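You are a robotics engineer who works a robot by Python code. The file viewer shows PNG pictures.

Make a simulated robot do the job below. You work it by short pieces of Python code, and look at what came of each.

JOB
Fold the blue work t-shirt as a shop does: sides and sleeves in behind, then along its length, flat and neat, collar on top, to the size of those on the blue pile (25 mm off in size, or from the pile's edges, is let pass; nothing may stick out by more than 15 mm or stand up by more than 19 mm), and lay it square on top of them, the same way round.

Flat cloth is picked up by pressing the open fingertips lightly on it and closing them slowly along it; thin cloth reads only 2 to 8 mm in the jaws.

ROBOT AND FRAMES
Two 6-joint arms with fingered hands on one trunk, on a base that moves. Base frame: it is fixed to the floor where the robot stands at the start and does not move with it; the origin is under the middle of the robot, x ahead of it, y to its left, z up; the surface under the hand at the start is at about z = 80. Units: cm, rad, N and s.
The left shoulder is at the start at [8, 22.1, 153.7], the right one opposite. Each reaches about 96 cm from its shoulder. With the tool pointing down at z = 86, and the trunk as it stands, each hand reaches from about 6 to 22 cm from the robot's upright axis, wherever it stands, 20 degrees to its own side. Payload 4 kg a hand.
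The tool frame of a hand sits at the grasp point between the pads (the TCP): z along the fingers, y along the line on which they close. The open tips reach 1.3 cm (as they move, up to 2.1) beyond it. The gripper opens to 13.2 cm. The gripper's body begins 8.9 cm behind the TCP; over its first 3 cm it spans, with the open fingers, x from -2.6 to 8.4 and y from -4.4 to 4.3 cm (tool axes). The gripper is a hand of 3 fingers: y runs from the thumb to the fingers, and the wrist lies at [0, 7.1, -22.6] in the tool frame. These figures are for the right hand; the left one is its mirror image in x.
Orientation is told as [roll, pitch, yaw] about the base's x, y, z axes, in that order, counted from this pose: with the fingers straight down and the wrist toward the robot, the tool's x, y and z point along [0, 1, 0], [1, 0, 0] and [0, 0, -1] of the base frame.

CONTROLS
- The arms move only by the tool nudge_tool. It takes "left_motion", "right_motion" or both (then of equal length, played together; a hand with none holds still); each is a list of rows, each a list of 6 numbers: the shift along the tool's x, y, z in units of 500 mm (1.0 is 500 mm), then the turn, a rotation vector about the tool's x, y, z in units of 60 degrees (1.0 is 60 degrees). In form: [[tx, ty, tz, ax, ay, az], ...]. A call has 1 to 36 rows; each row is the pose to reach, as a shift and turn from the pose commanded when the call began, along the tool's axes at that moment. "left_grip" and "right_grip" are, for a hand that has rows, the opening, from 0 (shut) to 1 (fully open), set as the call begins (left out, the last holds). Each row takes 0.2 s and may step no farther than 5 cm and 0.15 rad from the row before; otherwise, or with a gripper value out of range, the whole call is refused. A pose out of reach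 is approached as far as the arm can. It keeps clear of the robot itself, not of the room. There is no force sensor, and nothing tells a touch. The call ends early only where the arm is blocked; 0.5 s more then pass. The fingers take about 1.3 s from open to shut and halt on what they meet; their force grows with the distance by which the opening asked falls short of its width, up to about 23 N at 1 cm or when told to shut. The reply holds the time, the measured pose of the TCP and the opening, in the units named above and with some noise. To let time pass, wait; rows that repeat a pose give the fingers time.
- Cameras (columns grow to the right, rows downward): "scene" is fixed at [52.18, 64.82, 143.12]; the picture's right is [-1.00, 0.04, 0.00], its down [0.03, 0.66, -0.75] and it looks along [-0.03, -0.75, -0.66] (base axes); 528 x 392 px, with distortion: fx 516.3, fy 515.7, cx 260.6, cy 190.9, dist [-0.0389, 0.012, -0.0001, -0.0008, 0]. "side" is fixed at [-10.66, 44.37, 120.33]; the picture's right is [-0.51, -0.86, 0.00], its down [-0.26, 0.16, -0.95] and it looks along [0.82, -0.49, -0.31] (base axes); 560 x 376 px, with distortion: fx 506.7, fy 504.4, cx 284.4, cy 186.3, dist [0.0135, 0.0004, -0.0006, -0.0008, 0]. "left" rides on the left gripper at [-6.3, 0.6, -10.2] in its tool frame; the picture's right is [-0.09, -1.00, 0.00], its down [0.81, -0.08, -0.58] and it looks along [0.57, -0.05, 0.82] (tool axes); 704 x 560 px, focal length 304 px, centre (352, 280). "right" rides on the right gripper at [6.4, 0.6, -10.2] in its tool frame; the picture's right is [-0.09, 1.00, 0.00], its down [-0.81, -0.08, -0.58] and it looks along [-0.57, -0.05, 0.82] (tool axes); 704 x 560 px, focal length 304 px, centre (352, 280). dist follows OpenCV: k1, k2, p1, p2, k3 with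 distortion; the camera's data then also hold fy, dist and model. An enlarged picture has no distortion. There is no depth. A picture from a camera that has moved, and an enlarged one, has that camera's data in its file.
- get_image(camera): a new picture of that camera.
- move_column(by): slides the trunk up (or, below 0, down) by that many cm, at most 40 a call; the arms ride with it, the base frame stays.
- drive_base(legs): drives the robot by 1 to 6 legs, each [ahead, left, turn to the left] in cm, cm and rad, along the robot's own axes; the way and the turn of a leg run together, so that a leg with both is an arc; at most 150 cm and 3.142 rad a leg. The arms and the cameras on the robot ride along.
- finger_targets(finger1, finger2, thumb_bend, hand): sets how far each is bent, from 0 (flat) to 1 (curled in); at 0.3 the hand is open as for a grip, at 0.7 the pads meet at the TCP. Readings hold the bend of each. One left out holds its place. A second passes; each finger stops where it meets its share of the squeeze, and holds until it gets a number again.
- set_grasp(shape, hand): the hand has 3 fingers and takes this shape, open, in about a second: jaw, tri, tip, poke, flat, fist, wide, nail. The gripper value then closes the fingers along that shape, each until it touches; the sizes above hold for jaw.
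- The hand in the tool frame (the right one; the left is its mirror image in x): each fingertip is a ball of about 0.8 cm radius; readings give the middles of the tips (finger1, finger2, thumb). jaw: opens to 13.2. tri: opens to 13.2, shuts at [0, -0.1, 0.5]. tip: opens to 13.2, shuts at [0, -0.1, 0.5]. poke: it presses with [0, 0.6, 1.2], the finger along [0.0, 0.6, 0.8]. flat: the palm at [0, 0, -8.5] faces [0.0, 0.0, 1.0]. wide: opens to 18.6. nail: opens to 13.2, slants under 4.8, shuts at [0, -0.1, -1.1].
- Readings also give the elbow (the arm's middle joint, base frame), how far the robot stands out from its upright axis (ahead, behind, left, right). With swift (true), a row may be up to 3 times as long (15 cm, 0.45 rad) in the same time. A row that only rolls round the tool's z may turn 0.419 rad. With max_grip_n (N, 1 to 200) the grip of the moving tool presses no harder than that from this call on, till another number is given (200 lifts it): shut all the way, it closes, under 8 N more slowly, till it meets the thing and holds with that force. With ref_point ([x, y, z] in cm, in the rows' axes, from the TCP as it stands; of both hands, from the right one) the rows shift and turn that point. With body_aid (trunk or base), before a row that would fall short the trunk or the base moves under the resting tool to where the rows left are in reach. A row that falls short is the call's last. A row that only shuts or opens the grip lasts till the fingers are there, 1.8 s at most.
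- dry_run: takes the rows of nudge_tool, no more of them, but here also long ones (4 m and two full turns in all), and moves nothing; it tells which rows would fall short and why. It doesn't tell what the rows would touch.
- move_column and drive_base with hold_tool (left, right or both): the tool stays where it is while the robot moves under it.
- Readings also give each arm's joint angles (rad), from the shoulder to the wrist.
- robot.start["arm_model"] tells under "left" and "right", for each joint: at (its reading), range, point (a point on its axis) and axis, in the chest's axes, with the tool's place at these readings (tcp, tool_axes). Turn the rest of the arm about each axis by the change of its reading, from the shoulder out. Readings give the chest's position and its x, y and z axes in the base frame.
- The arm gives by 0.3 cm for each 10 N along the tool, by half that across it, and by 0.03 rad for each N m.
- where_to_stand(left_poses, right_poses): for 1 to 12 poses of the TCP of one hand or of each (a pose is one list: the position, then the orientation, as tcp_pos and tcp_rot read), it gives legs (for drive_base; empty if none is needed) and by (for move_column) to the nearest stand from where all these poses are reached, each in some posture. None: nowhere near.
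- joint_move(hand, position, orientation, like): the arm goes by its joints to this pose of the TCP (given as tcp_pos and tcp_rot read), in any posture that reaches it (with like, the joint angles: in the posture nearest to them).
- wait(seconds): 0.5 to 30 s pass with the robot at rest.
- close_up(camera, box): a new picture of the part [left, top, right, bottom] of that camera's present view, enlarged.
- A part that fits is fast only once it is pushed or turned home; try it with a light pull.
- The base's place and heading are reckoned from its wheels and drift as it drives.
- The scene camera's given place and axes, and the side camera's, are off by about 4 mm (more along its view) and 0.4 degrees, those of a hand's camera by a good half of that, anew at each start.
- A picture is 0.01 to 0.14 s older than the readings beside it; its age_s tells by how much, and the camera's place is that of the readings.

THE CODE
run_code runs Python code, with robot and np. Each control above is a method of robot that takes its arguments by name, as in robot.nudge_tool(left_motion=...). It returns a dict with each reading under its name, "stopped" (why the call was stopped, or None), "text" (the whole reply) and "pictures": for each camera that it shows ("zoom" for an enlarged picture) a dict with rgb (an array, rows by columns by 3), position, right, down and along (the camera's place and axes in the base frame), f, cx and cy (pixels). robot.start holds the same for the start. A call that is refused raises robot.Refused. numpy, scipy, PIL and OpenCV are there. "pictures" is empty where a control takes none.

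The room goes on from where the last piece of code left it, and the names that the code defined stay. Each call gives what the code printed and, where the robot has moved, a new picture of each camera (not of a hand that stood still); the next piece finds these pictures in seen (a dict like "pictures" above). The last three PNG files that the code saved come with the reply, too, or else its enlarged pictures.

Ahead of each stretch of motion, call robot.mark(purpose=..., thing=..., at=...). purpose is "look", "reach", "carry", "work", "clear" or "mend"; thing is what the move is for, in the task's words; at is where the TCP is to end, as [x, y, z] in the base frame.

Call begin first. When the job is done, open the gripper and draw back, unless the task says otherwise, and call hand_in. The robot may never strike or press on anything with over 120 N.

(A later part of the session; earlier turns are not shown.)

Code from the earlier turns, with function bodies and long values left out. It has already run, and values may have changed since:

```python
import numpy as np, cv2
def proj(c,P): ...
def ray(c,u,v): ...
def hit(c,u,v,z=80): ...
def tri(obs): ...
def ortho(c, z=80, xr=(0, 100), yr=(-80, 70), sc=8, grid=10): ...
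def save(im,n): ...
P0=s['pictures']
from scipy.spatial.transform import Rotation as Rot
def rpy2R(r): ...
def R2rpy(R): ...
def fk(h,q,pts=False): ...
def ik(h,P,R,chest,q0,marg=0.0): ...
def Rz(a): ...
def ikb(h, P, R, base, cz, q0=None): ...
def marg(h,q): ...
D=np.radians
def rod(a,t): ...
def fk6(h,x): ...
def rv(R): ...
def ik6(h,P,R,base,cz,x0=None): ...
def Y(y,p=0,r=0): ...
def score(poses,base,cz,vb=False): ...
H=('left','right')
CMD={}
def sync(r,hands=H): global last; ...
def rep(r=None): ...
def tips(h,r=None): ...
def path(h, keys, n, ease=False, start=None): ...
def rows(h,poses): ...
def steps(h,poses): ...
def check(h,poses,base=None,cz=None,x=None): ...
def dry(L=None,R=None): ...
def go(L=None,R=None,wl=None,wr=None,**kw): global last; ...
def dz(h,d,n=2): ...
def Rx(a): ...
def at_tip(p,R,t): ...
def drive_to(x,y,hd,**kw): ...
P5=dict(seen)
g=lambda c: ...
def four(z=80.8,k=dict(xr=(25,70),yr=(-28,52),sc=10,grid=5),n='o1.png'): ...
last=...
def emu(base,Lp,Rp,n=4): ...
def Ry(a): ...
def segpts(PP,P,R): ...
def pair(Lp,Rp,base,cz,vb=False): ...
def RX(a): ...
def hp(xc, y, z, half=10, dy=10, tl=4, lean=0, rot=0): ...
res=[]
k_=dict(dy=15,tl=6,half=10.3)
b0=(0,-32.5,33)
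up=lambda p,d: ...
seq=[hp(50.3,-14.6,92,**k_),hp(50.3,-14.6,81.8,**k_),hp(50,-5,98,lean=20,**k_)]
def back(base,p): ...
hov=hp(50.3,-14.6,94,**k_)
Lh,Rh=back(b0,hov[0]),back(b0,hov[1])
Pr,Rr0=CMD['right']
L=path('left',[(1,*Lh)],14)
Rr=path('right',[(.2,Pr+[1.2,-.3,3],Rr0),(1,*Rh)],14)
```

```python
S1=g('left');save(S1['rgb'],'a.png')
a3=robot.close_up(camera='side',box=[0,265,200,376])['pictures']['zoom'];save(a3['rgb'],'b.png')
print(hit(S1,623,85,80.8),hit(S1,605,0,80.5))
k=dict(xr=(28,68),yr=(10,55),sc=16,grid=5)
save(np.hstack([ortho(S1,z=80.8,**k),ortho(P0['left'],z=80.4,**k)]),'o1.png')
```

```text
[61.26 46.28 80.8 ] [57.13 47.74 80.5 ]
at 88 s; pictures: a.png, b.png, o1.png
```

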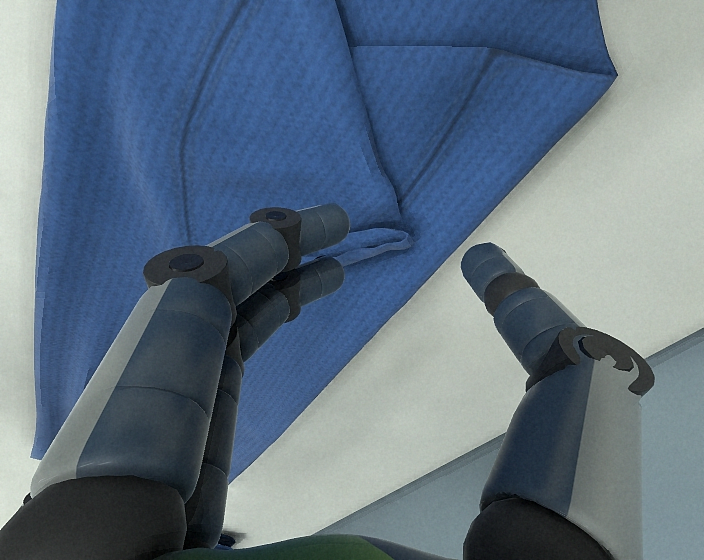

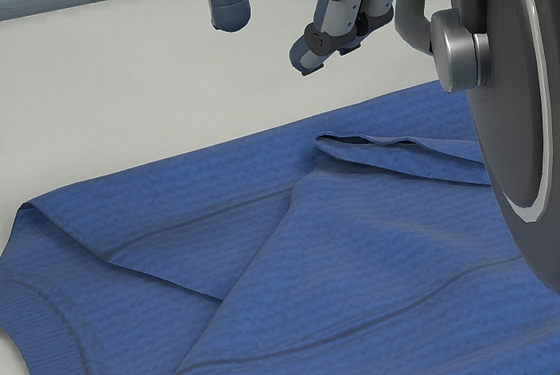

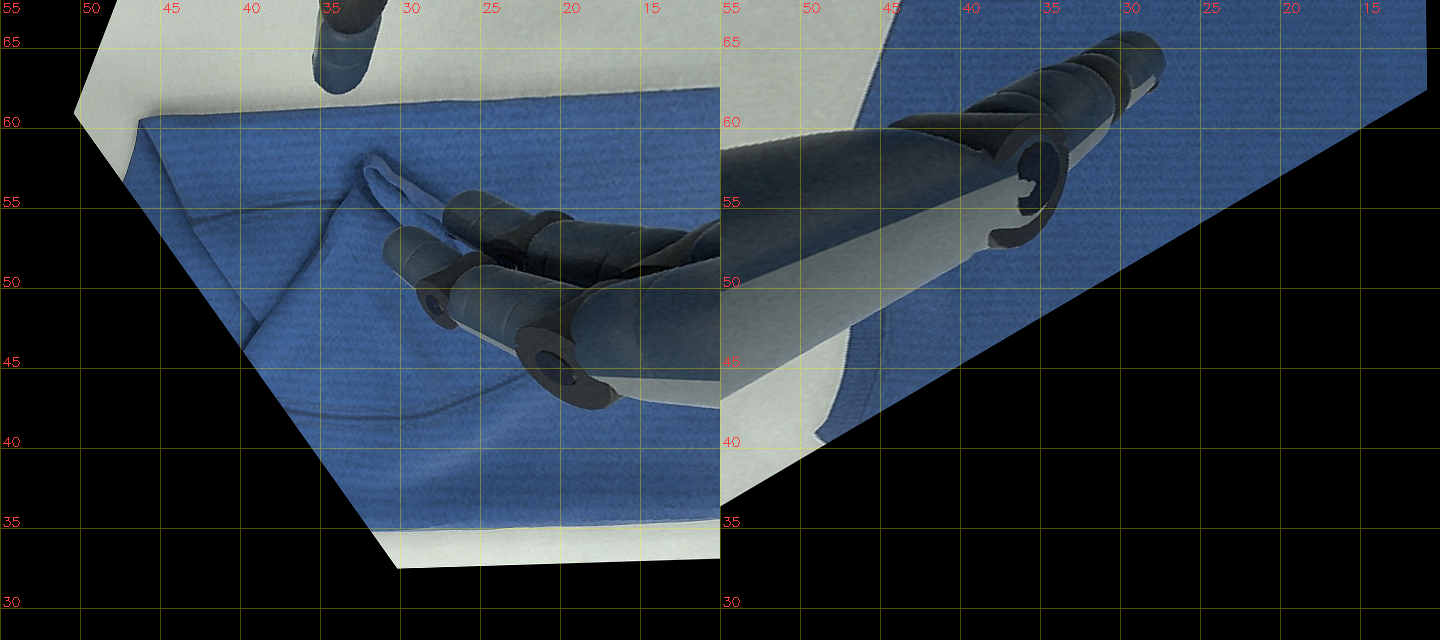

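```python
robot.mark(purpose='reach',thing='hem of the blue t-shirt',at=[60.6,-14.6,91])
L=path('left',[(1,*Lh)],17);Rr=path('right',[(.18,Pr+[1.2,-.3,3],Rr0),(1,*Rh)],17)
print(steps('right',Rr))
r=go(L,Rr)
S2={c:g(c) for c in ('left','right','scene','side')}
drive_to(*b0);sync(robot.move_column(by=-3.0));rep()
four(k=dict(xr=(28,72),yr=(-30,50),sc=10,grid=5))
```

```text
(np.float64(1.65), np.float64(0.142))
t 96.7 stopped None base [0.5, -33.03, 0.552] chest [0.72, -33.35, 138.02]
left [40.44, -16.34, 91.06] [   5.6    1.7 -106.1] cmd [ 40.44 -16.34  91.06] w 4.95 tips [[-1.14, 0.83, 0.52], [1.25, 0.8, 0.47], [-0.04, -5.63, 0.38]] q [-0.86  0.17  1.86 -0.77 -1.85 -1.8 ]
right [61.03, -16.71, 91.03] [ -5.7   1.7 -76.1] cmd [ 61.03 -16.71  91.03] w 4.93 tips [[1.2, 0.81, 0.55], [-1.25, 0.8, 0.56], [0.02, -5.47, 0.45]] q [ 0.07  0.41  1.51  0.74 -1.75  2.05]
at 97 s; pictures: scene, right, left, side, o1.png
```

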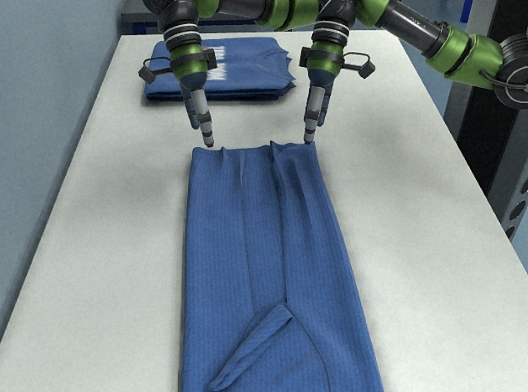

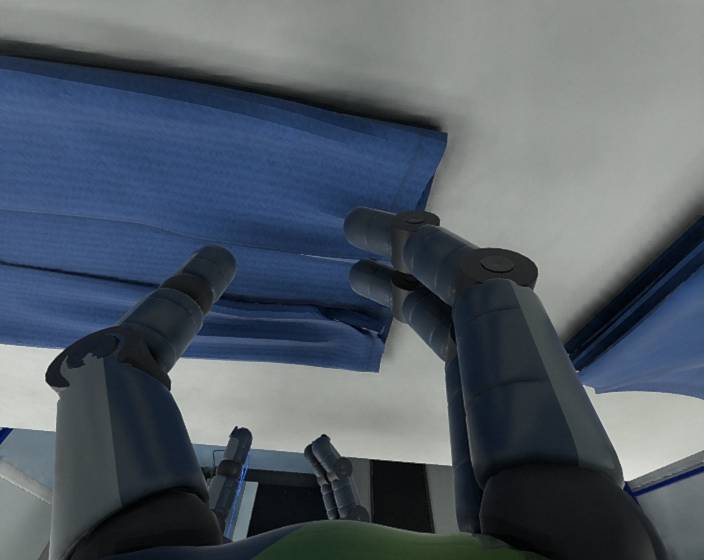

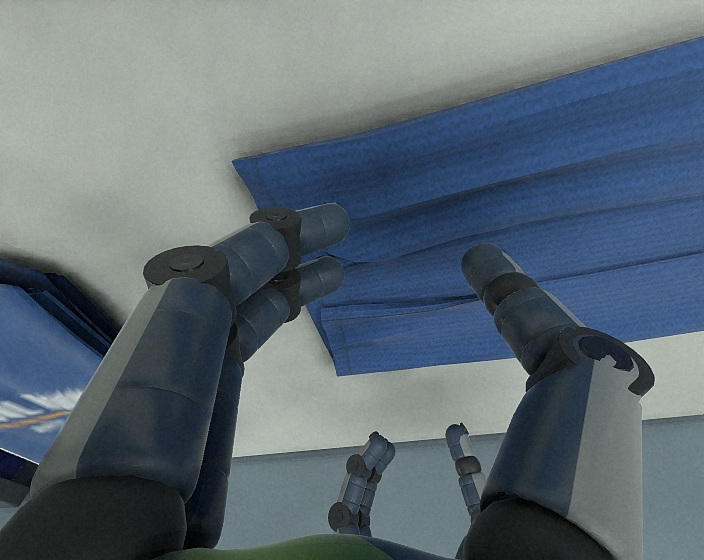

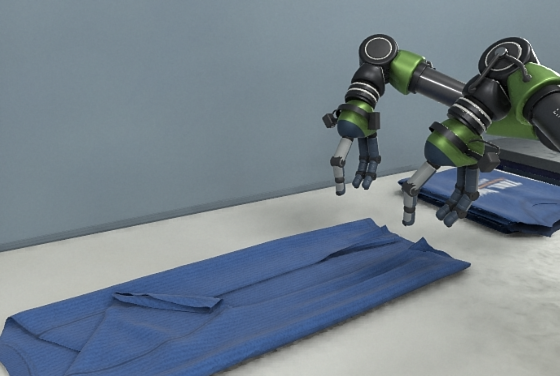

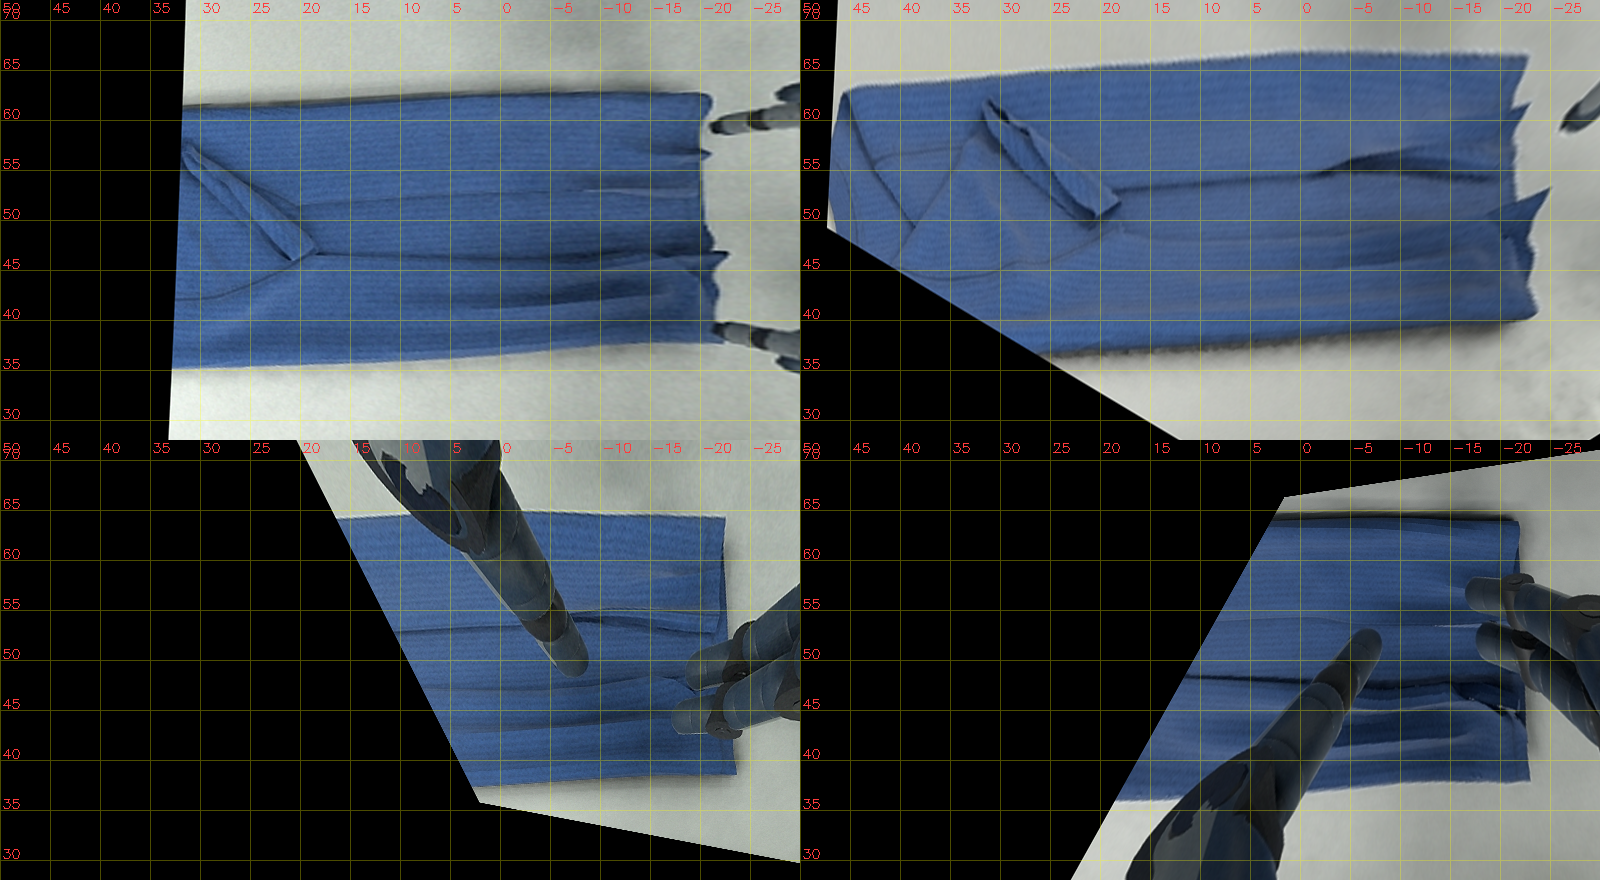

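```python
cl,cr=seen['left'],seen['right']
print('near corner',tri([(cl,232,161),(cr,379,372)]))
print('far corner',tri([(cl,338,376),(cr,447,133)]))
a=robot.close_up(camera='right',box=[250,100,470,390]);b=robot.close_up(camera='left',box=[200,130,420,390]);c=robot.close_up(camera='side',box=[340,200,490,290])
```

```text
near corner (array([ 38.49, -23.17,  81.2 ]), [0.20741044030966851, 0.20741044030967679])
far corner (array([ 63.92, -22.01,  80.99]), [0.27938163748291445, 0.2793816374829143])
at 97 s; pictures: 162_zoom.png, 163_zoom.png, 164_zoom.png
```

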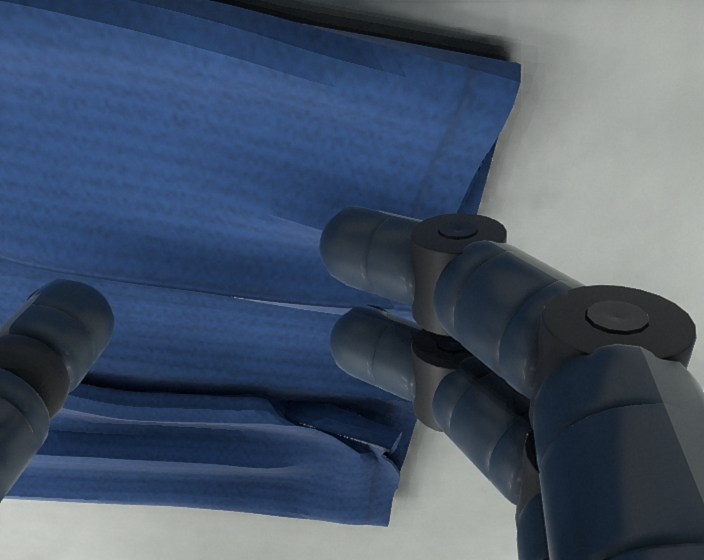

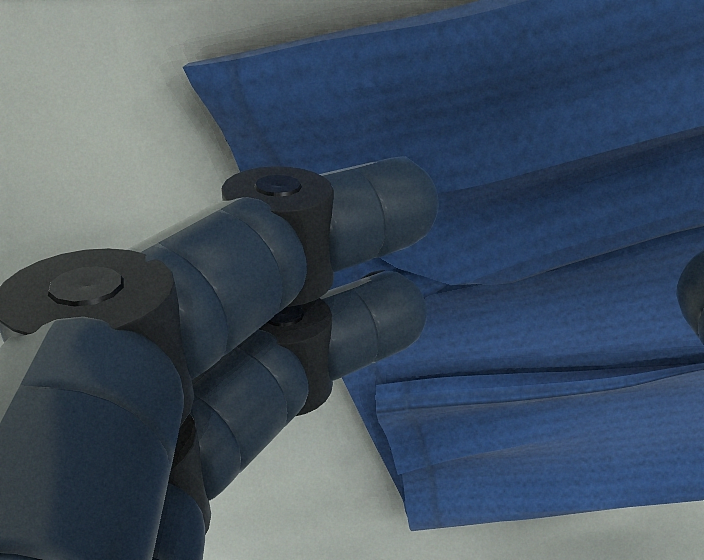

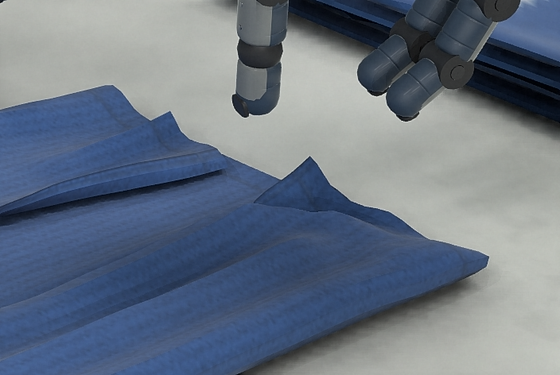

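```python
RL3=Y(-104)@Ry(5);RR3=Y(-73)@Ry(-5);print(RL3[:,2],RR3[:,2])
if RL3[0,2]<0: RL3=Y(-104)@Ry(-5);RR3=Y(-73)@Ry(5)
print(RL3[:,2],RR3[:,2])
PL3=at_tip((41.1,-22.2,82.2),RL3,(0,5,.5));PR3=at_tip((61.4,-21.1,82.2),RR3,(0,5,.5));print(PL3,PR3)
b=last['robot x, y, heading'];pair((PL3,RL3),(PR3,RR3),(b[0],b[1],np.degrees(b[2])),138,True)
L=path('left',[(.65,PL3+[0,0,2.5],RL3),(1,PL3,RL3)],7);Rr=path('right',[(.65,PR3+[0,0,2.5],RR3),(1,PR3,RR3)],7)
d=dry(L+[(PL3-[0,0,1],RL3)],Rr+[(PR3-[0,0,1],RR3)]);print(d['text'])
assert 'every row' in d['text']
for h in H: last=robot.finger_targets(finger1=.455,finger2=.455,thumb_bend=.69,hand=h)
r=go(L,Rr);rep();print(tips('left'),tips('right'))
```

```text
[ 0.08 -0.02 -1.  ] [-0.08 -0.03 -1.  ]
[ 0.08 -0.02 -1.  ] [-0.08 -0.03 -1.  ]
[ 42.27 -17.34  82.7 ] [ 59.98 -16.31  82.7 ]
(0.5, -33.03) [ 42.27 -17.34  82.7 ] m 0.30 0.41 gap 11.5 elb 102 104 [-0.86  0.18  1.59 -0.71 -1.7  -1.6 ] [ 0.04  0.37  1.33  0.7  -1.6   1.88]
every row is in reach
left fingertips at the last pose, as now bent (base frame): [[40.9, -17.8, 81.0], [43.2, -18.4, 81.2], [43.6, -11.9, 81.2]]
right fingertips at the last pose, as now bent (base frame): [[61.3, -16.7, 81.0], [59.0, -17.4, 81.2], [58.3, -11.0, 81.2]]
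t 101.3 stopped None base [0.5, -33.02, 0.552] chest [0.66, -33.35, 138.03]
left [42.27, -17.3, 82.62] [   5.     0.1 -104.1] cmd [ 42.27 -17.34  82.7 ] w 4.62 tips [[-1.16, 4.87, 0.64], [1.22, 4.83, 0.58], [-0.03, -1.06, 0.41]] q [-0.86  0.19  1.59 -0.71 -1.7  -1.6 ]
right [59.97, -16.29, 82.58] [ -5.2   0.  -73.2] cmd [ 59.98 -16.31  82.7 ] w 4.6 tips [[1.22, 4.9, 0.57], [-1.17, 4.92, 0.59], [0.0, -1.11, 0.4]] q [ 0.04  0.37  1.33  0.7  -1.59  1.88]
[[ 40.02 -21.75  81.87]
 [ 42.32 -22.29  82.14]
 [ 42.53 -16.27  82.21]] [[ 62.5  -20.65  81.9 ]
 [ 60.22 -21.35  82.1 ]
 [ 59.61 -15.24  82.18]]
at 101 s; pictures: scene, right, left, side
```

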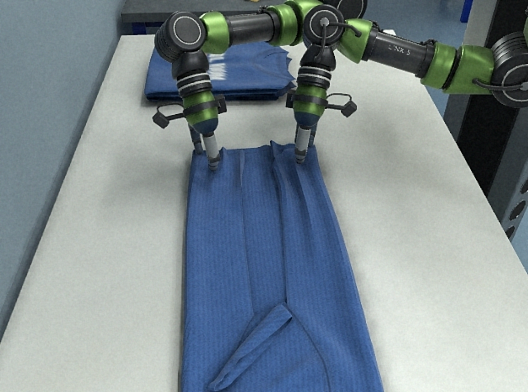

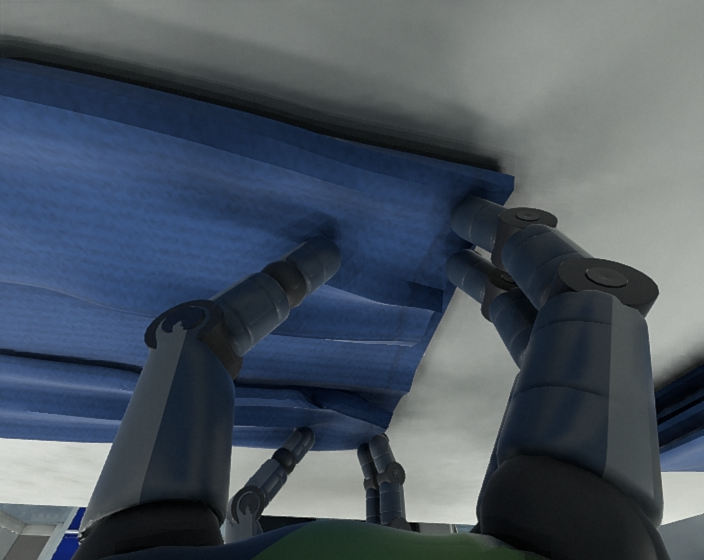

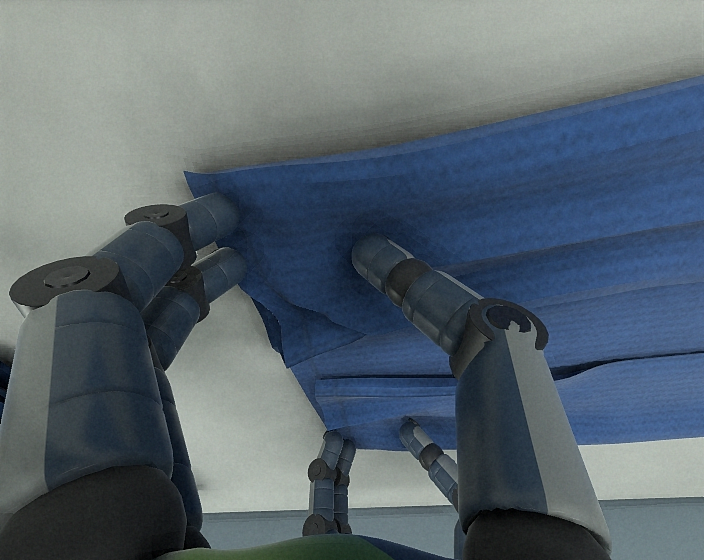

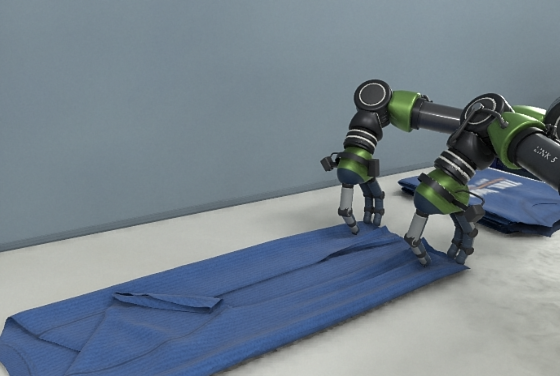

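```python
robot.mark(purpose='work',thing='pinch the hem',at=[60,-16.3,81.8])
RL3b=RL3@Rx(-1.5);RR3b=RR3@Rx(-1.5)
L=path('left',[(1,PL3+[0,0.1,-.9],RL3b)],3);Rr=path('right',[(1,PR3+[0,0.15,-.9],RR3b)],3)
r=go(L,Rr);rep();print(tips('left'),tips('right'))
```

```text
t 102.3 stopped None base [0.5, -33.02, 0.552] chest [0.61, -33.37, 138.04]
left [42.28, -17.23, 81.84] [   5.1   -1.3 -104. ] cmd [ 42.27 -17.24  81.8 ] w 4.62 tips [[-1.27, 4.95, 0.54], [1.22, 4.83, 0.58], [0.04, -1.03, 0.37]] q [-0.84  0.18  1.58 -0.68 -1.67 -1.6 ]
right [59.92, -16.08, 81.84] [ -4.9  -1.3 -72.7] cmd [ 59.98 -16.16  81.8 ] w 4.55 tips [[1.15, 4.88, 0.58], [-1.17, 4.92, 0.59], [-0.05, -0.95, 0.45]] q [ 0.03  0.38  1.3   0.67 -1.58  1.87]
[[ 39.9  -21.75  81.3 ]
 [ 42.34 -22.23  81.48]
 [ 42.6  -16.26  81.45]] [[ 62.42 -20.43  81.28]
 [ 60.22 -21.15  81.47]
 [ 59.56 -15.21  81.37]]
at 102 s; pictures: scene, right, left, side
```

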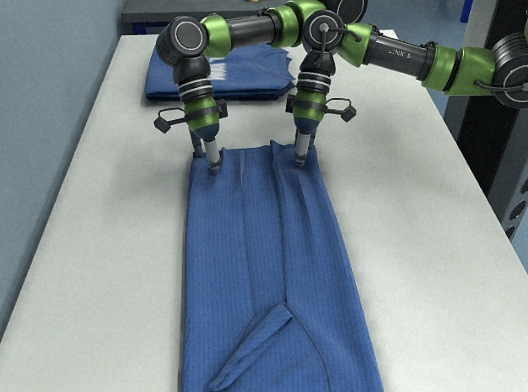

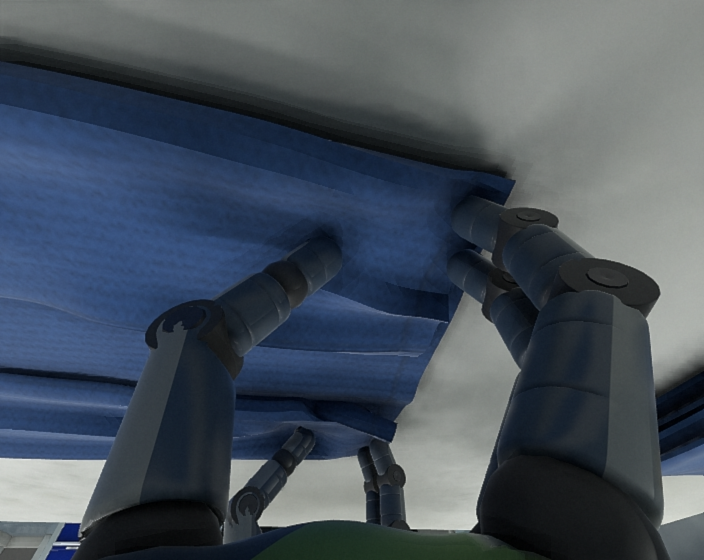

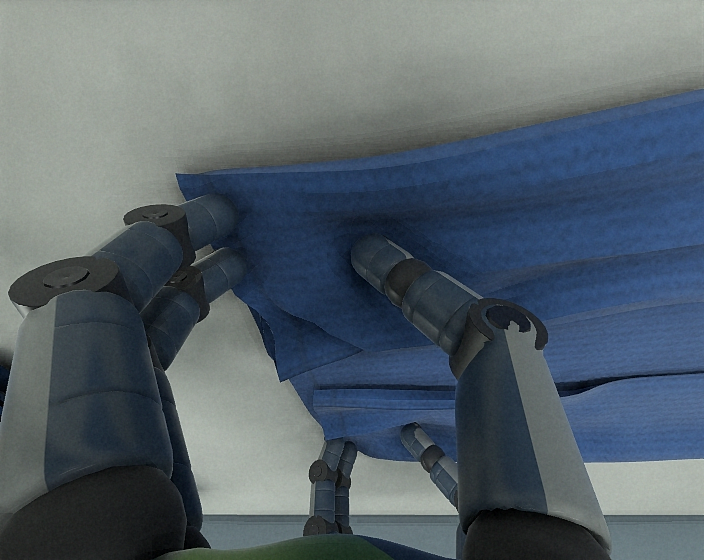

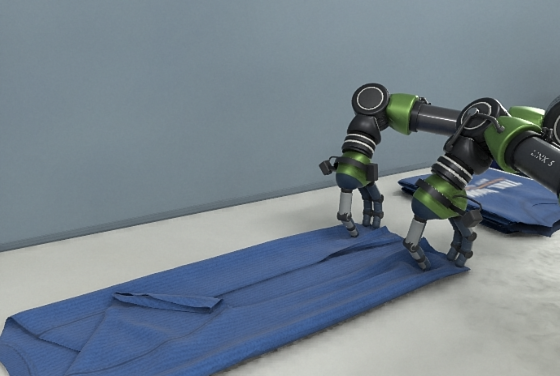

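```python
r=go(dz('left',-.15,1),dz('right',-.15,1))
for bb in (.585,.72):
    for h in H:
        r=robot.finger_targets(finger1=bb,finger2=bb,hand=h);last=r
        print(h,r[h+'_tcp_pos'],r[h+'_grip_width'],r[h+'_fingertips'],r[h+'_bend'])
```

```text
left [42.29, -17.22, 81.75] 2.64 [[-1.21, 2.92, 0.5], [1.24, 2.91, 0.63], [0.04, -1.03, 0.37]] [0.57, 0.57, 0.69]
right [59.96, -16.17, 81.82] 2.71 [[1.12, 2.98, 0.52], [-1.22, 2.83, 0.51], [0.01, -1.08, 0.43]] [0.57, 0.57, 0.69]
left [42.3, -17.28, 81.81] 1.1 [[-1.13, 1.13, 0.56], [1.22, 0.93, 0.54], [-0.01, -1.43, 0.56]] [0.68, 0.7, 0.69]
right [59.96, -16.18, 81.81] 0.95 [[1.24, 0.92, 0.44], [-1.13, 0.85, 0.4], [0.1, -1.11, 0.38]] [0.7, 0.7, 0.68]
at 107 s; pictures: scene, right, left, side
```

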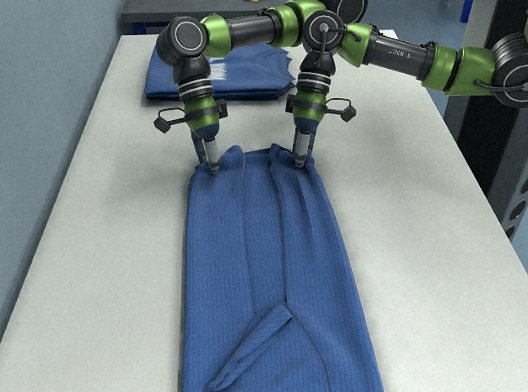

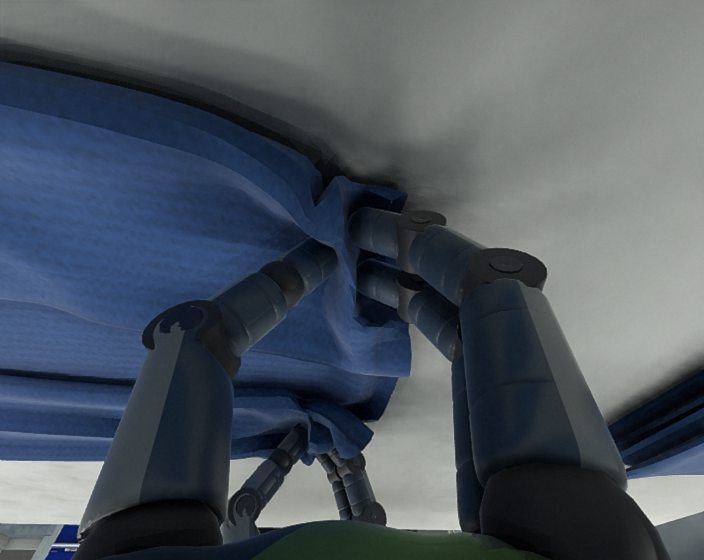

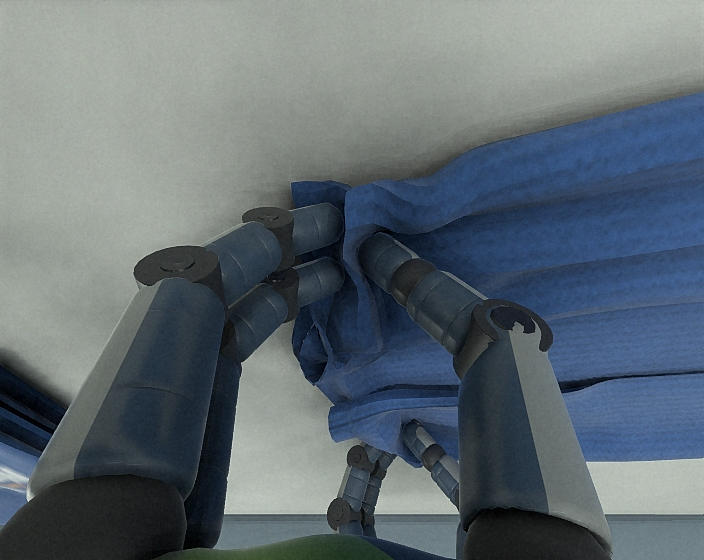

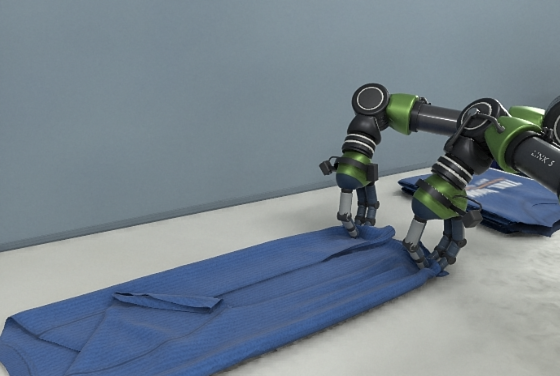

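```python
robot.mark(purpose='work',thing='fold the blue t-shirt along its length',at=[57.8,39.5,84.5])
r=go(dz('left',0.2,2),dz('right',0.2,2),wl=0,wr=0);print(r['left_grip_width'],r['right_grip_width'])
ax=np.array([-.04,1,0]);PL,RLc=CMD['left'];PR,RRc=CMD['right']
def keys(P,R,sp): return [(.3,P+ax*2+[sp*.5,0,5.5],RX(5)@R),(.65,P+ax*6+[sp,0,12.5],RX(13)@R),(1,P+ax*11+[sp,0,18.5],RX(18)@R)]
L=path('left',keys(PL,RLc,-.3),11);Rr=path('right',keys(PR,RRc,.3),11)
check('left',L);check('right',Rr);d=dry(L,Rr);print(d['text'][:200])
assert 'every row' in d['text']
r=go(L,Rr);rep()
```

```text
0.35 0.0
left steps (np.float64(2.17), np.float64(0.039)) err 0.00 margin 0.13 elbow z 102 wrist x 39
right steps (np.float64(2.16), np.float64(0.039)) err 0.00 margin 0.35 elbow z 105 wrist x 64
every row is in reach
left fingertips at the last pose, as now bent (base frame): [[40.1, -6.6, 99.6], [42.6, -6.8, 99.6], [41.8, -5.0, 100.3]]
right fingertips at the last pose, as now bent (base fra
t 110.6 stopped None base [0.5, -33.02, 0.552] chest [0.67, -33.3, 138.03]
left [41.44, -6.13, 100.27] [   0.7   16.  -104.9] cmd [ 41.53  -6.24 100.35] w 0.31 tips [[-1.22, 0.63, 0.4], [1.16, 0.47, 0.5], [0.05, -0.98, 0.19]] q [-0.75  0.26  1.96 -1.04 -1.86 -2.14]
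right [59.78, -5.1, 100.25] [  0.6  15.8 -72. ] cmd [ 59.84  -5.16 100.35] w 0.0 tips [[1.16, 0.4, 0.48], [-1.21, 0.48, 0.46], [-0.02, -1.36, 0.58]] q [-0.04  0.52  1.54  0.92 -1.62  2.12]
at 111 s; pictures: scene, right, left, side
```

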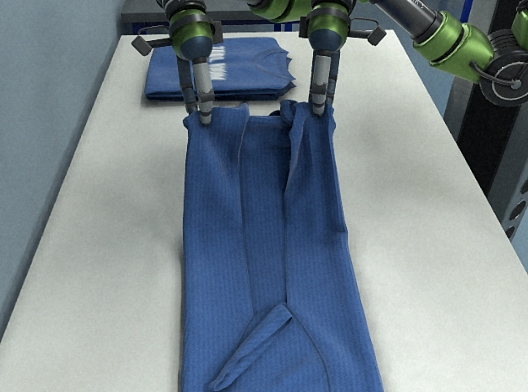

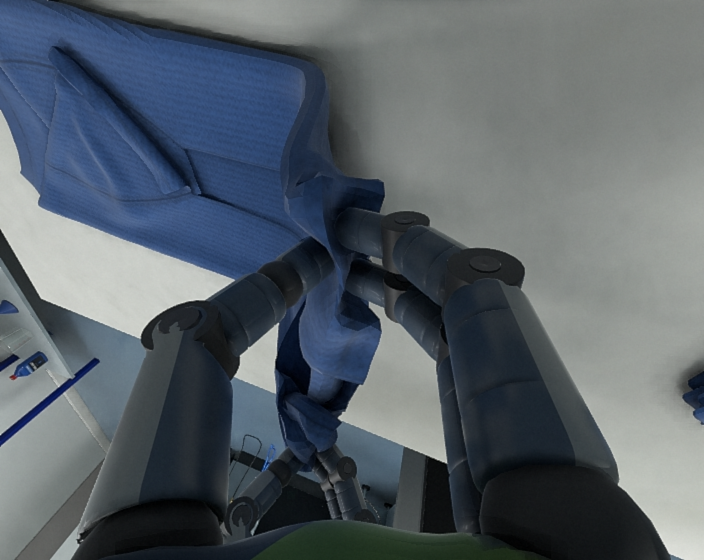

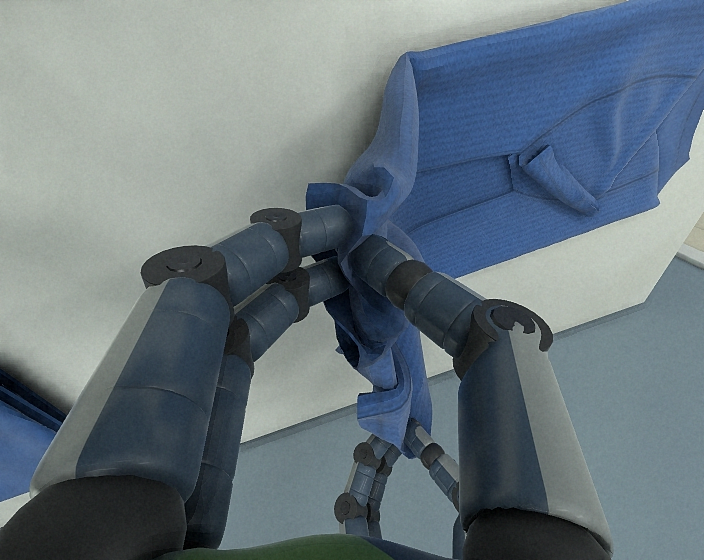

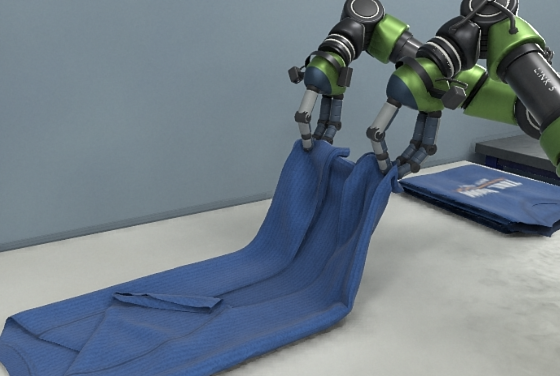

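```python
b=last['robot x, y, heading']
b1=(b[0]-1.4,b[1]+35,np.degrees(b[2]))
for ye,ze in ((39,84.5),(46,84)):
    pair((PL+ax*(ye+17.2)+[-.3,0,ze-81.85],RLc),(PR+ax*(ye+17.2)+[.3,0,ze-81.85],RRc),b1,138,True)
drive_to(*b1);rep()
four(k=dict(xr=(28,72),yr=(-15,60),sc=10,grid=5))
```

```text
(-0.8999999999999999, 1.9799999999999969) [39.72 38.96 84.5 ] m 0.53 0.15 gap 18.9 elb 101 118 [-0.36  0.13  1.72 -0.57 -1.47 -2.03] [-0.27  0.91  0.45  0.68 -1.15  1.9 ]
(-0.8999999999999999, 1.9799999999999969) [39.44 45.96 84.  ] m 0.63 -15.39 gap 19.7 elb 102 122 [-0.2   0.17  1.65 -0.51 -1.37 -2.15] [-0.34  1.12  0.25  0.69 -0.96  1.9 ]
t 113.9 stopped None base [-1.04, 2.3, 0.552] chest [-0.77, 2.58, 138.03]
left [40.12, 29.62, 100.22] [   0.7   16.  -104.9] cmd [ 40.12  29.62 100.22] w 0.31 tips [[-1.22, 0.63, 0.4], [1.16, 0.47, 0.5], [0.05, -0.98, 0.19]] q [-0.75  0.26  1.95 -1.04 -1.86 -2.14]
right [58.41, 30.63, 100.25] [  0.4  15.7 -72.2] cmd [ 58.41  30.63 100.25] w 0.0 tips [[1.16, 0.4, 0.48], [-1.21, 0.48, 0.46], [-0.02, -1.36, 0.58]] q [-0.04  0.52  1.54  0.91 -1.62  2.12]
at 114 s; pictures: scene, right, left, side, o1.png
```

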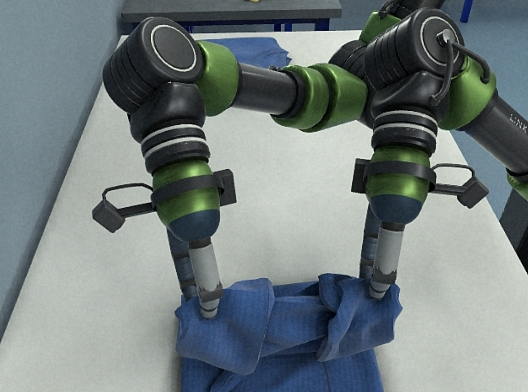

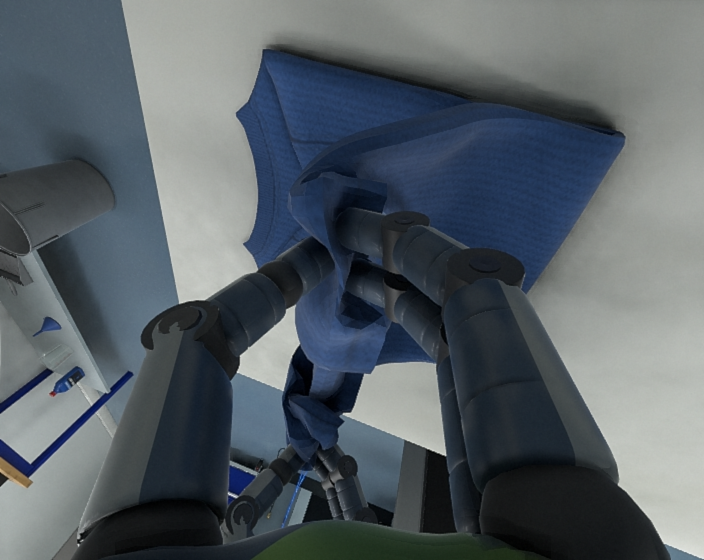

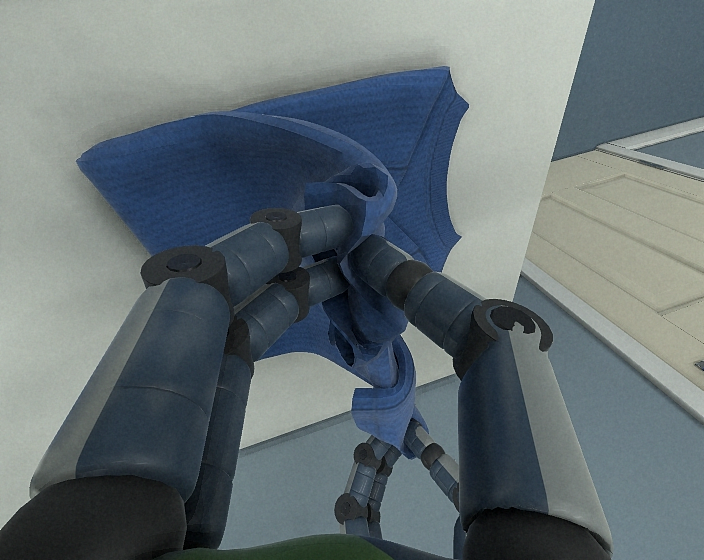

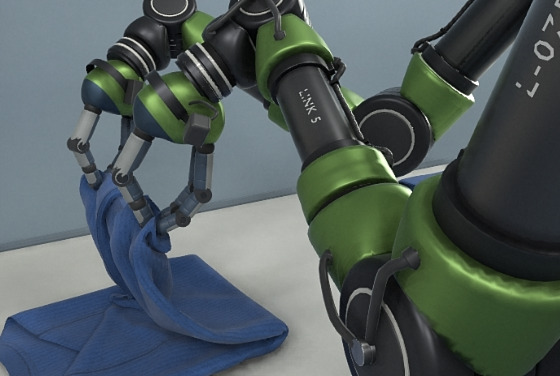

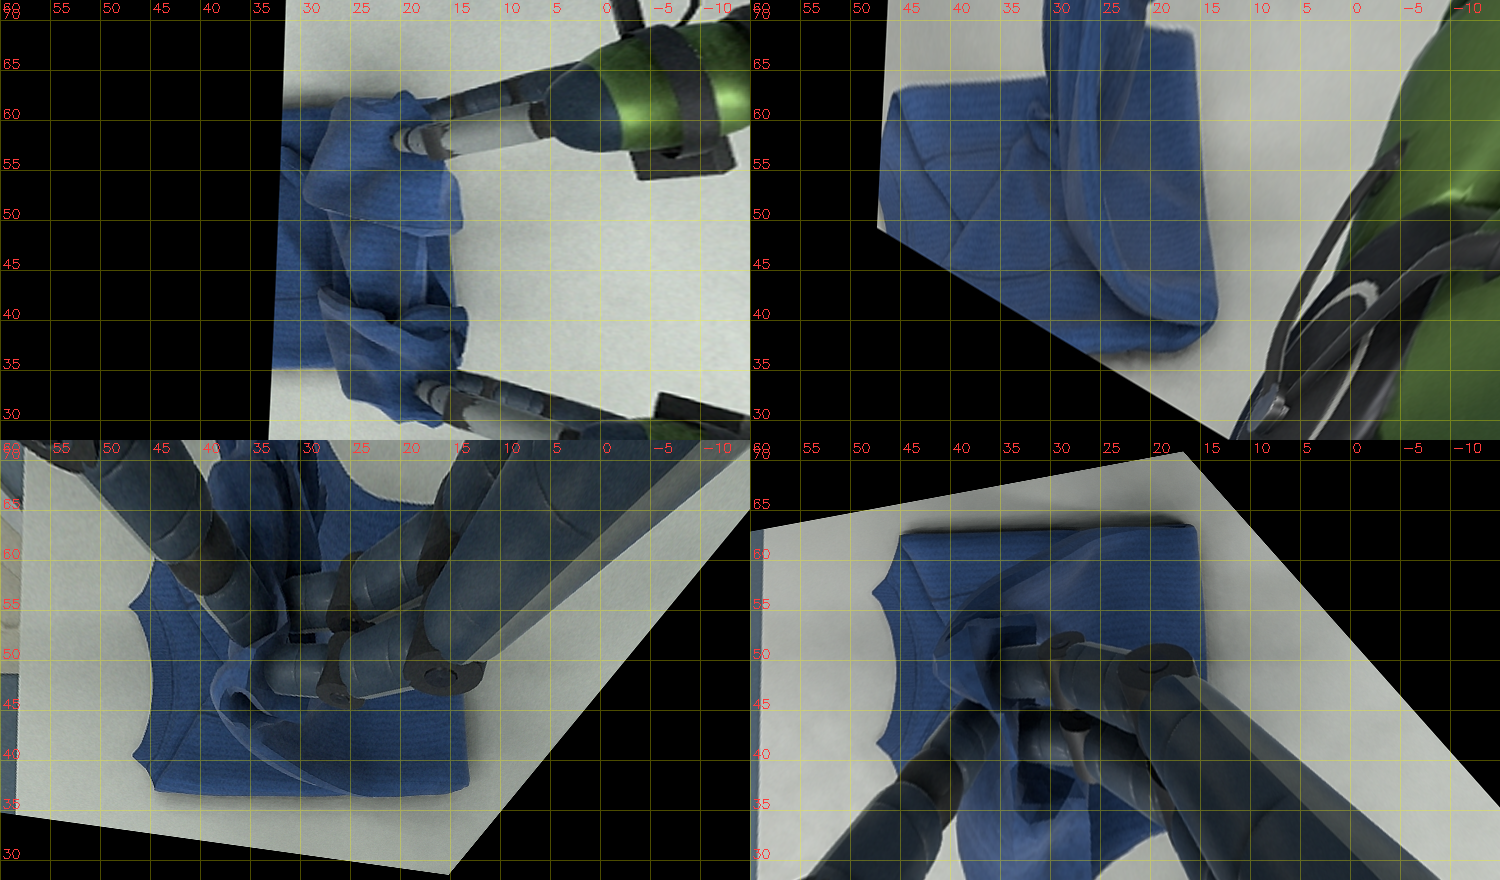

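```python
cl,cr=seen['left'],seen['right']
tA=tri([(cl,469,105),(cr,243,244)]);tB=tri([(cl,461,237),(cr,236,114)]);print('collar tips',tA,tB)
print('near shoulder',hit(cl,449,67,80.8),'far shoulder',hit(cr,264,49,80.8))
for z in (81,82): print('nose',hit(cl,77,160,z),hit(cr,624,135,z))
PL2,RL2=CMD['left'];PR2,RR2=CMD['right'];b=last['robot x, y, heading'];bn=(b[0],b[1],np.degrees(b[2]))
def RY(a): return Rot.from_euler('y',D(a)).as_matrix()
res=[]
for cz in (138,146):
 for lean in (-10,5,18):
  for fw in (0,15,28):
   for dyl in (0,-15):
    for rot in (0,):
     Lp=(PL2+ax*(-19.5)+[0,0,9],RY(-fw)@RX(lean)@Rz(D(dyl))@RLc);Rp=(PR2+ax*(-19.5)+[0,0,9],RY(-fw*.3)@RX(lean)@RRc)
     res.append((*pair(Lp,Rp,bn,cz),cz,lean,fw,dyl))
res.sort(reverse=True)
for r_ in res[:14]:print(np.array(r_))
```

```text
collar tips (array([40.81, 47.87, 79.62]), [0.21122277330130268, 0.21122277330131733]) (array([56.49, 48.22, 79.66]), [0.25690456566566533, 0.2569045656656585])
near shoulder [37.05 44.57 80.8 ] far shoulder [62.53 44.97 80.8 ]
nose [37.42 13.41 81.  ] [63.53 15.9  81.  ]
nose [37.27 13.92 82.  ] [63.59 16.37 82.  ]
[  0.1    9.03 146.    18.    28.   -15.  ]
[  0.1    8.26 146.    18.    28.     0.  ]
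[  0.08  10.05 146.    18.    15.   -15.  ]
[  0.03  12.11 146.    18.     0.   -15.  ]
[  0.    12.46 146.     5.    28.   -15.  ]
[  0.    11.41 146.     5.    28.     0.  ]
[  0.     9.98 146.    18.    15.     0.  ]
[ -0.28   9.1  138.    18.    28.   -15.  ]
[ -0.28   8.51 138.    18.    28.     0.  ]
[ -0.72  10.75 138.    18.    15.   -15.  ]
[ -0.76  13.04 146.     5.    15.   -15.  ]
[ -0.76  12.51 146.     5.    15.     0.  ]
[ -1.68  13.15 146.     5.     0.   -15.  ]
[ -2.13  10.5  138.    18.    15.     0.  ]
at 114 s; pictures: none, as the robot has not moved
```

```python
res=[]
def ends(y,z,lean,dyl=0): return (PL2+ax*(y-29.6)+[0,0,z-100.2],RX(lean)@Rz(D(dyl))@RLc),(PR2+ax*(y-29.6)+[0,0,z-100.2],RX(lean)@RRc)
for cz in (134,138,143):
 for bx in (0,5):
  for by in (-3,-7,-11):
   for hd in (32,42,52):
    bn=(bx,by,hd);v=np.array([pair(*ends(9.5,108.5,22,-10),bn,cz),pair(*ends(24,97,8,-5),bn,cz),pair(*ends(39,84.5,0),bn,cz)])
    res.append((v[:,0].min(),v[:,1].min(),cz,*bn,*v[:,0]))
res.sort(reverse=True)
for r_ in res[:16]:print(np.array(r_))
```

```text
[  0.09  13.31 138.     5.   -11.    52.     0.09   0.35   0.39]
[  0.09  10.55 143.     5.    -7.    52.     0.09   0.39   0.45]
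[  0.05  13.36 134.     0.   -11.    52.     0.05   0.28   0.26]
[  0.05  13.45 134.     5.   -11.    52.     0.05   0.27   0.56]
[  0.03  10.36 138.     5.    -7.    52.     0.03   0.29   0.66]
[  0.03  10.59 138.     0.    -7.    52.     0.03   0.29   0.42]
[  0.03  13.84 134.     0.    -7.    42.     0.03   0.21   0.1 ]
[  0.02  11.32 138.     0.    -3.    42.     0.02   0.24   0.33]
[  0.01   7.79 143.     5.    -3.    52.     0.01   0.33   0.69]
[  0.01   7.91 143.     0.    -3.    52.     0.01   0.31   0.45]
[  0.01  10.87 143.     5.    -3.    42.     0.01   0.3    0.37]
[  0.01  13.49 138.     5.    -7.    42.     0.01   0.25   0.31]
[ -0.25  10.82 134.     0.    -7.    52.    -0.25   0.21   0.58]
[ -0.35  11.35 134.     0.    -3.    42.    -0.35   0.16   0.51]
[ -0.36  10.51 134.     5.    -7.    52.    -0.36   0.21   0.59]
[ -0.98  13.56 134.     5.    -7.    42.    -0.98   0.17   0.5 ]
at 114 s; pictures: none, as the robot has not moved
```

```python
res=[]
for cz in (135,138):
 for bx in (-1,1.5):
  for by in (-5,-8):
   for hd in (40,45):
    for lean,dyl in ((22,-10),(32,-10),(32,-20),(22,-22)):
     bn=(bx,by,hd);v=np.array([pair(*ends(9.5,108,lean,dyl),bn,cz),pair(*ends(39,84.5,0),bn,cz)])
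     res.append((v[:,0].min(),v[:,1].min(),cz,*bn,lean,dyl,*v[:,0]))
res.sort(reverse=True)
for r_ in res[:12]:print(np.array(r_))
# column's outline, from the scene picture at the hem stand and the left camera
c=P5['left']
for z in (10,15,20,25): print(z,[ (hit(c,u,v,z)-bb)[:2].round(1) if False else (hit(c,u,v,z)-np.array([-15.28,12.04,0]))[:2].round(1) for u,v in [(385,75),(285,212),(299,62),(258,144),(262,20)]])
```

```text
[  0.17  11.81 135.     1.5   -8.    45.    32.   -20.     0.17   0.27]
[  0.15  10.02 138.     1.5   -5.    45.    32.   -20.     0.15   0.39]
[  0.14  10.06 138.    -1.    -5.    45.    32.   -20.     0.14   0.18]
[  0.13   9.59 138.    -1.    -5.    45.    32.   -10.     0.13   0.18]
[  0.13   9.7  135.     1.5   -5.    45.    32.   -20.     0.13   0.52]
[  0.13  10.14 135.    -1.    -5.    45.    32.   -20.     0.13   0.37]
[  0.12  11.32 135.     1.5   -8.    45.    32.   -10.     0.12   0.27]
[  0.11   9.86 135.    -1.    -5.    45.    32.   -10.     0.11   0.37]
[  0.11  11.36 135.     1.5   -5.    40.    32.   -20.     0.11   0.32]
[  0.1    9.47 138.     1.5   -5.    45.    32.   -10.     0.1    0.39]
[  0.09   9.26 135.     1.5   -5.    45.    32.   -10.     0.09   0.52]
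[  0.08  11.39 138.     1.5   -5.    40.    32.   -20.     0.13   0.08]
10 [array([ 5.9, 20.3]), array([  5.3, -34.8]), array([-15.3,   6.6]), array([-15. , -22.1]), array([-29.5,   7.1])]
15 [array([ 7.1, 21.2]), array([  6.6, -30.9]), array([-12.9,   8.2]), array([-12.7, -18.9]), array([-26.3,   8.7])]
20 [array([ 8.4, 22.1]), array([  7.8, -26.9]), array([-10.6,   9.9]), array([-10.3, -15.6]), array([-23.1,  10.3])]
25 [array([ 9.6, 23. ]), array([  9.1, -23. ]), array([-8.2, 11.5]), array([ -7.9, -12.4]), array([-20.,  12.])]
at 114 s; pictures: none, as the robot has not moved
```

```python
bn=(1.0,-7.5,44)
pair((PL2,RL2),(PR2,RR2),bn,138,True);pair((PL2,RL2),(PR2,RR2),bn,135,True)
pair(*ends(9.5,108,32,-20),bn,135,True);pair(*ends(39,84.5,0),bn,135,True);pair(*ends(39,84.5,0),bn,138,True);pair(*ends(9.5,108,32,-20),bn,138,True)
robot.mark(purpose='mend',thing='place of the lengthwise fold',at=[58,39.5,84.5])
drive_to(*bn,hold_tool='both');rep()
```

```text
(1.0, -7.5) [ 40.12  29.62 100.22] m 0.34 0.48 gap 17.9 elb 103 107 [-0.7   0.3   1.88 -0.9  -1.67 -2.24] [ 0.03  0.51  1.54  0.85 -1.53  2.2 ]
(1.0, -7.5) [ 40.12  29.62 100.22] m 0.29 0.43 gap 18.5 elb 101 105 [-0.7   0.34  1.92 -0.91 -1.72 -2.3 ] [ 0.03  0.55  1.58  0.85 -1.58  2.26]
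(1.0, -7.5) [ 40.92   9.52 108.02] m 0.17 0.17 gap 11.8 elb 104 101 [-1.19  0.5   1.84 -1.24 -1.84 -2.55] [ 0.49  0.36  2.05  1.31 -1.84  2.3 ]
(1.0, -7.5) [39.74 39.02 84.52] m 0.61 0.23 gap 19.7 elb 100 115 [-0.36  0.3   1.57 -0.48 -1.39 -2.22] [-0.16  0.91  0.53  0.64 -1.15  2.05]
(1.0, -7.5) [39.74 39.02 84.52] m 0.69 -6.84 gap 19.7 elb 103 123 [-0.36  0.29  1.5  -0.49 -1.32 -2.19] [-0.16  1.06  0.25  0.72 -0.97  1.88]
(1.0, -7.5) [ 40.92   9.52 108.02] m 0.19 0.19 gap 11.9 elb 106 103 [-1.2   0.45  1.82 -1.22 -1.81 -2.48] [ 0.49  0.3   2.02  1.29 -1.81  2.21]
t 117.0 stopped None base [1.38, -7.33, 0.762] chest [1.26, -7.47, 138.03]
left [40.39, 29.04, 100.28] [   0.8   16.  -105.3] cmd [ 40.39  29.04 100.28] w 0.31 tips [[-1.22, 0.63, 0.4], [1.16, 0.47, 0.5], [0.05, -0.98, 0.19]] q [-0.7   0.3   1.88 -0.91 -1.67 -2.24]
right [58.72, 29.92, 100.28] [  0.7  15.6 -72.5] cmd [ 58.72  29.92 100.28] w 0.0 tips [[1.16, 0.4, 0.48], [-1.21, 0.48, 0.46], [-0.02, -1.36, 0.58]] q [ 0.04  0.51  1.56  0.85 -1.54  2.2 ]
at 117 s; pictures: scene, right, left, side
```

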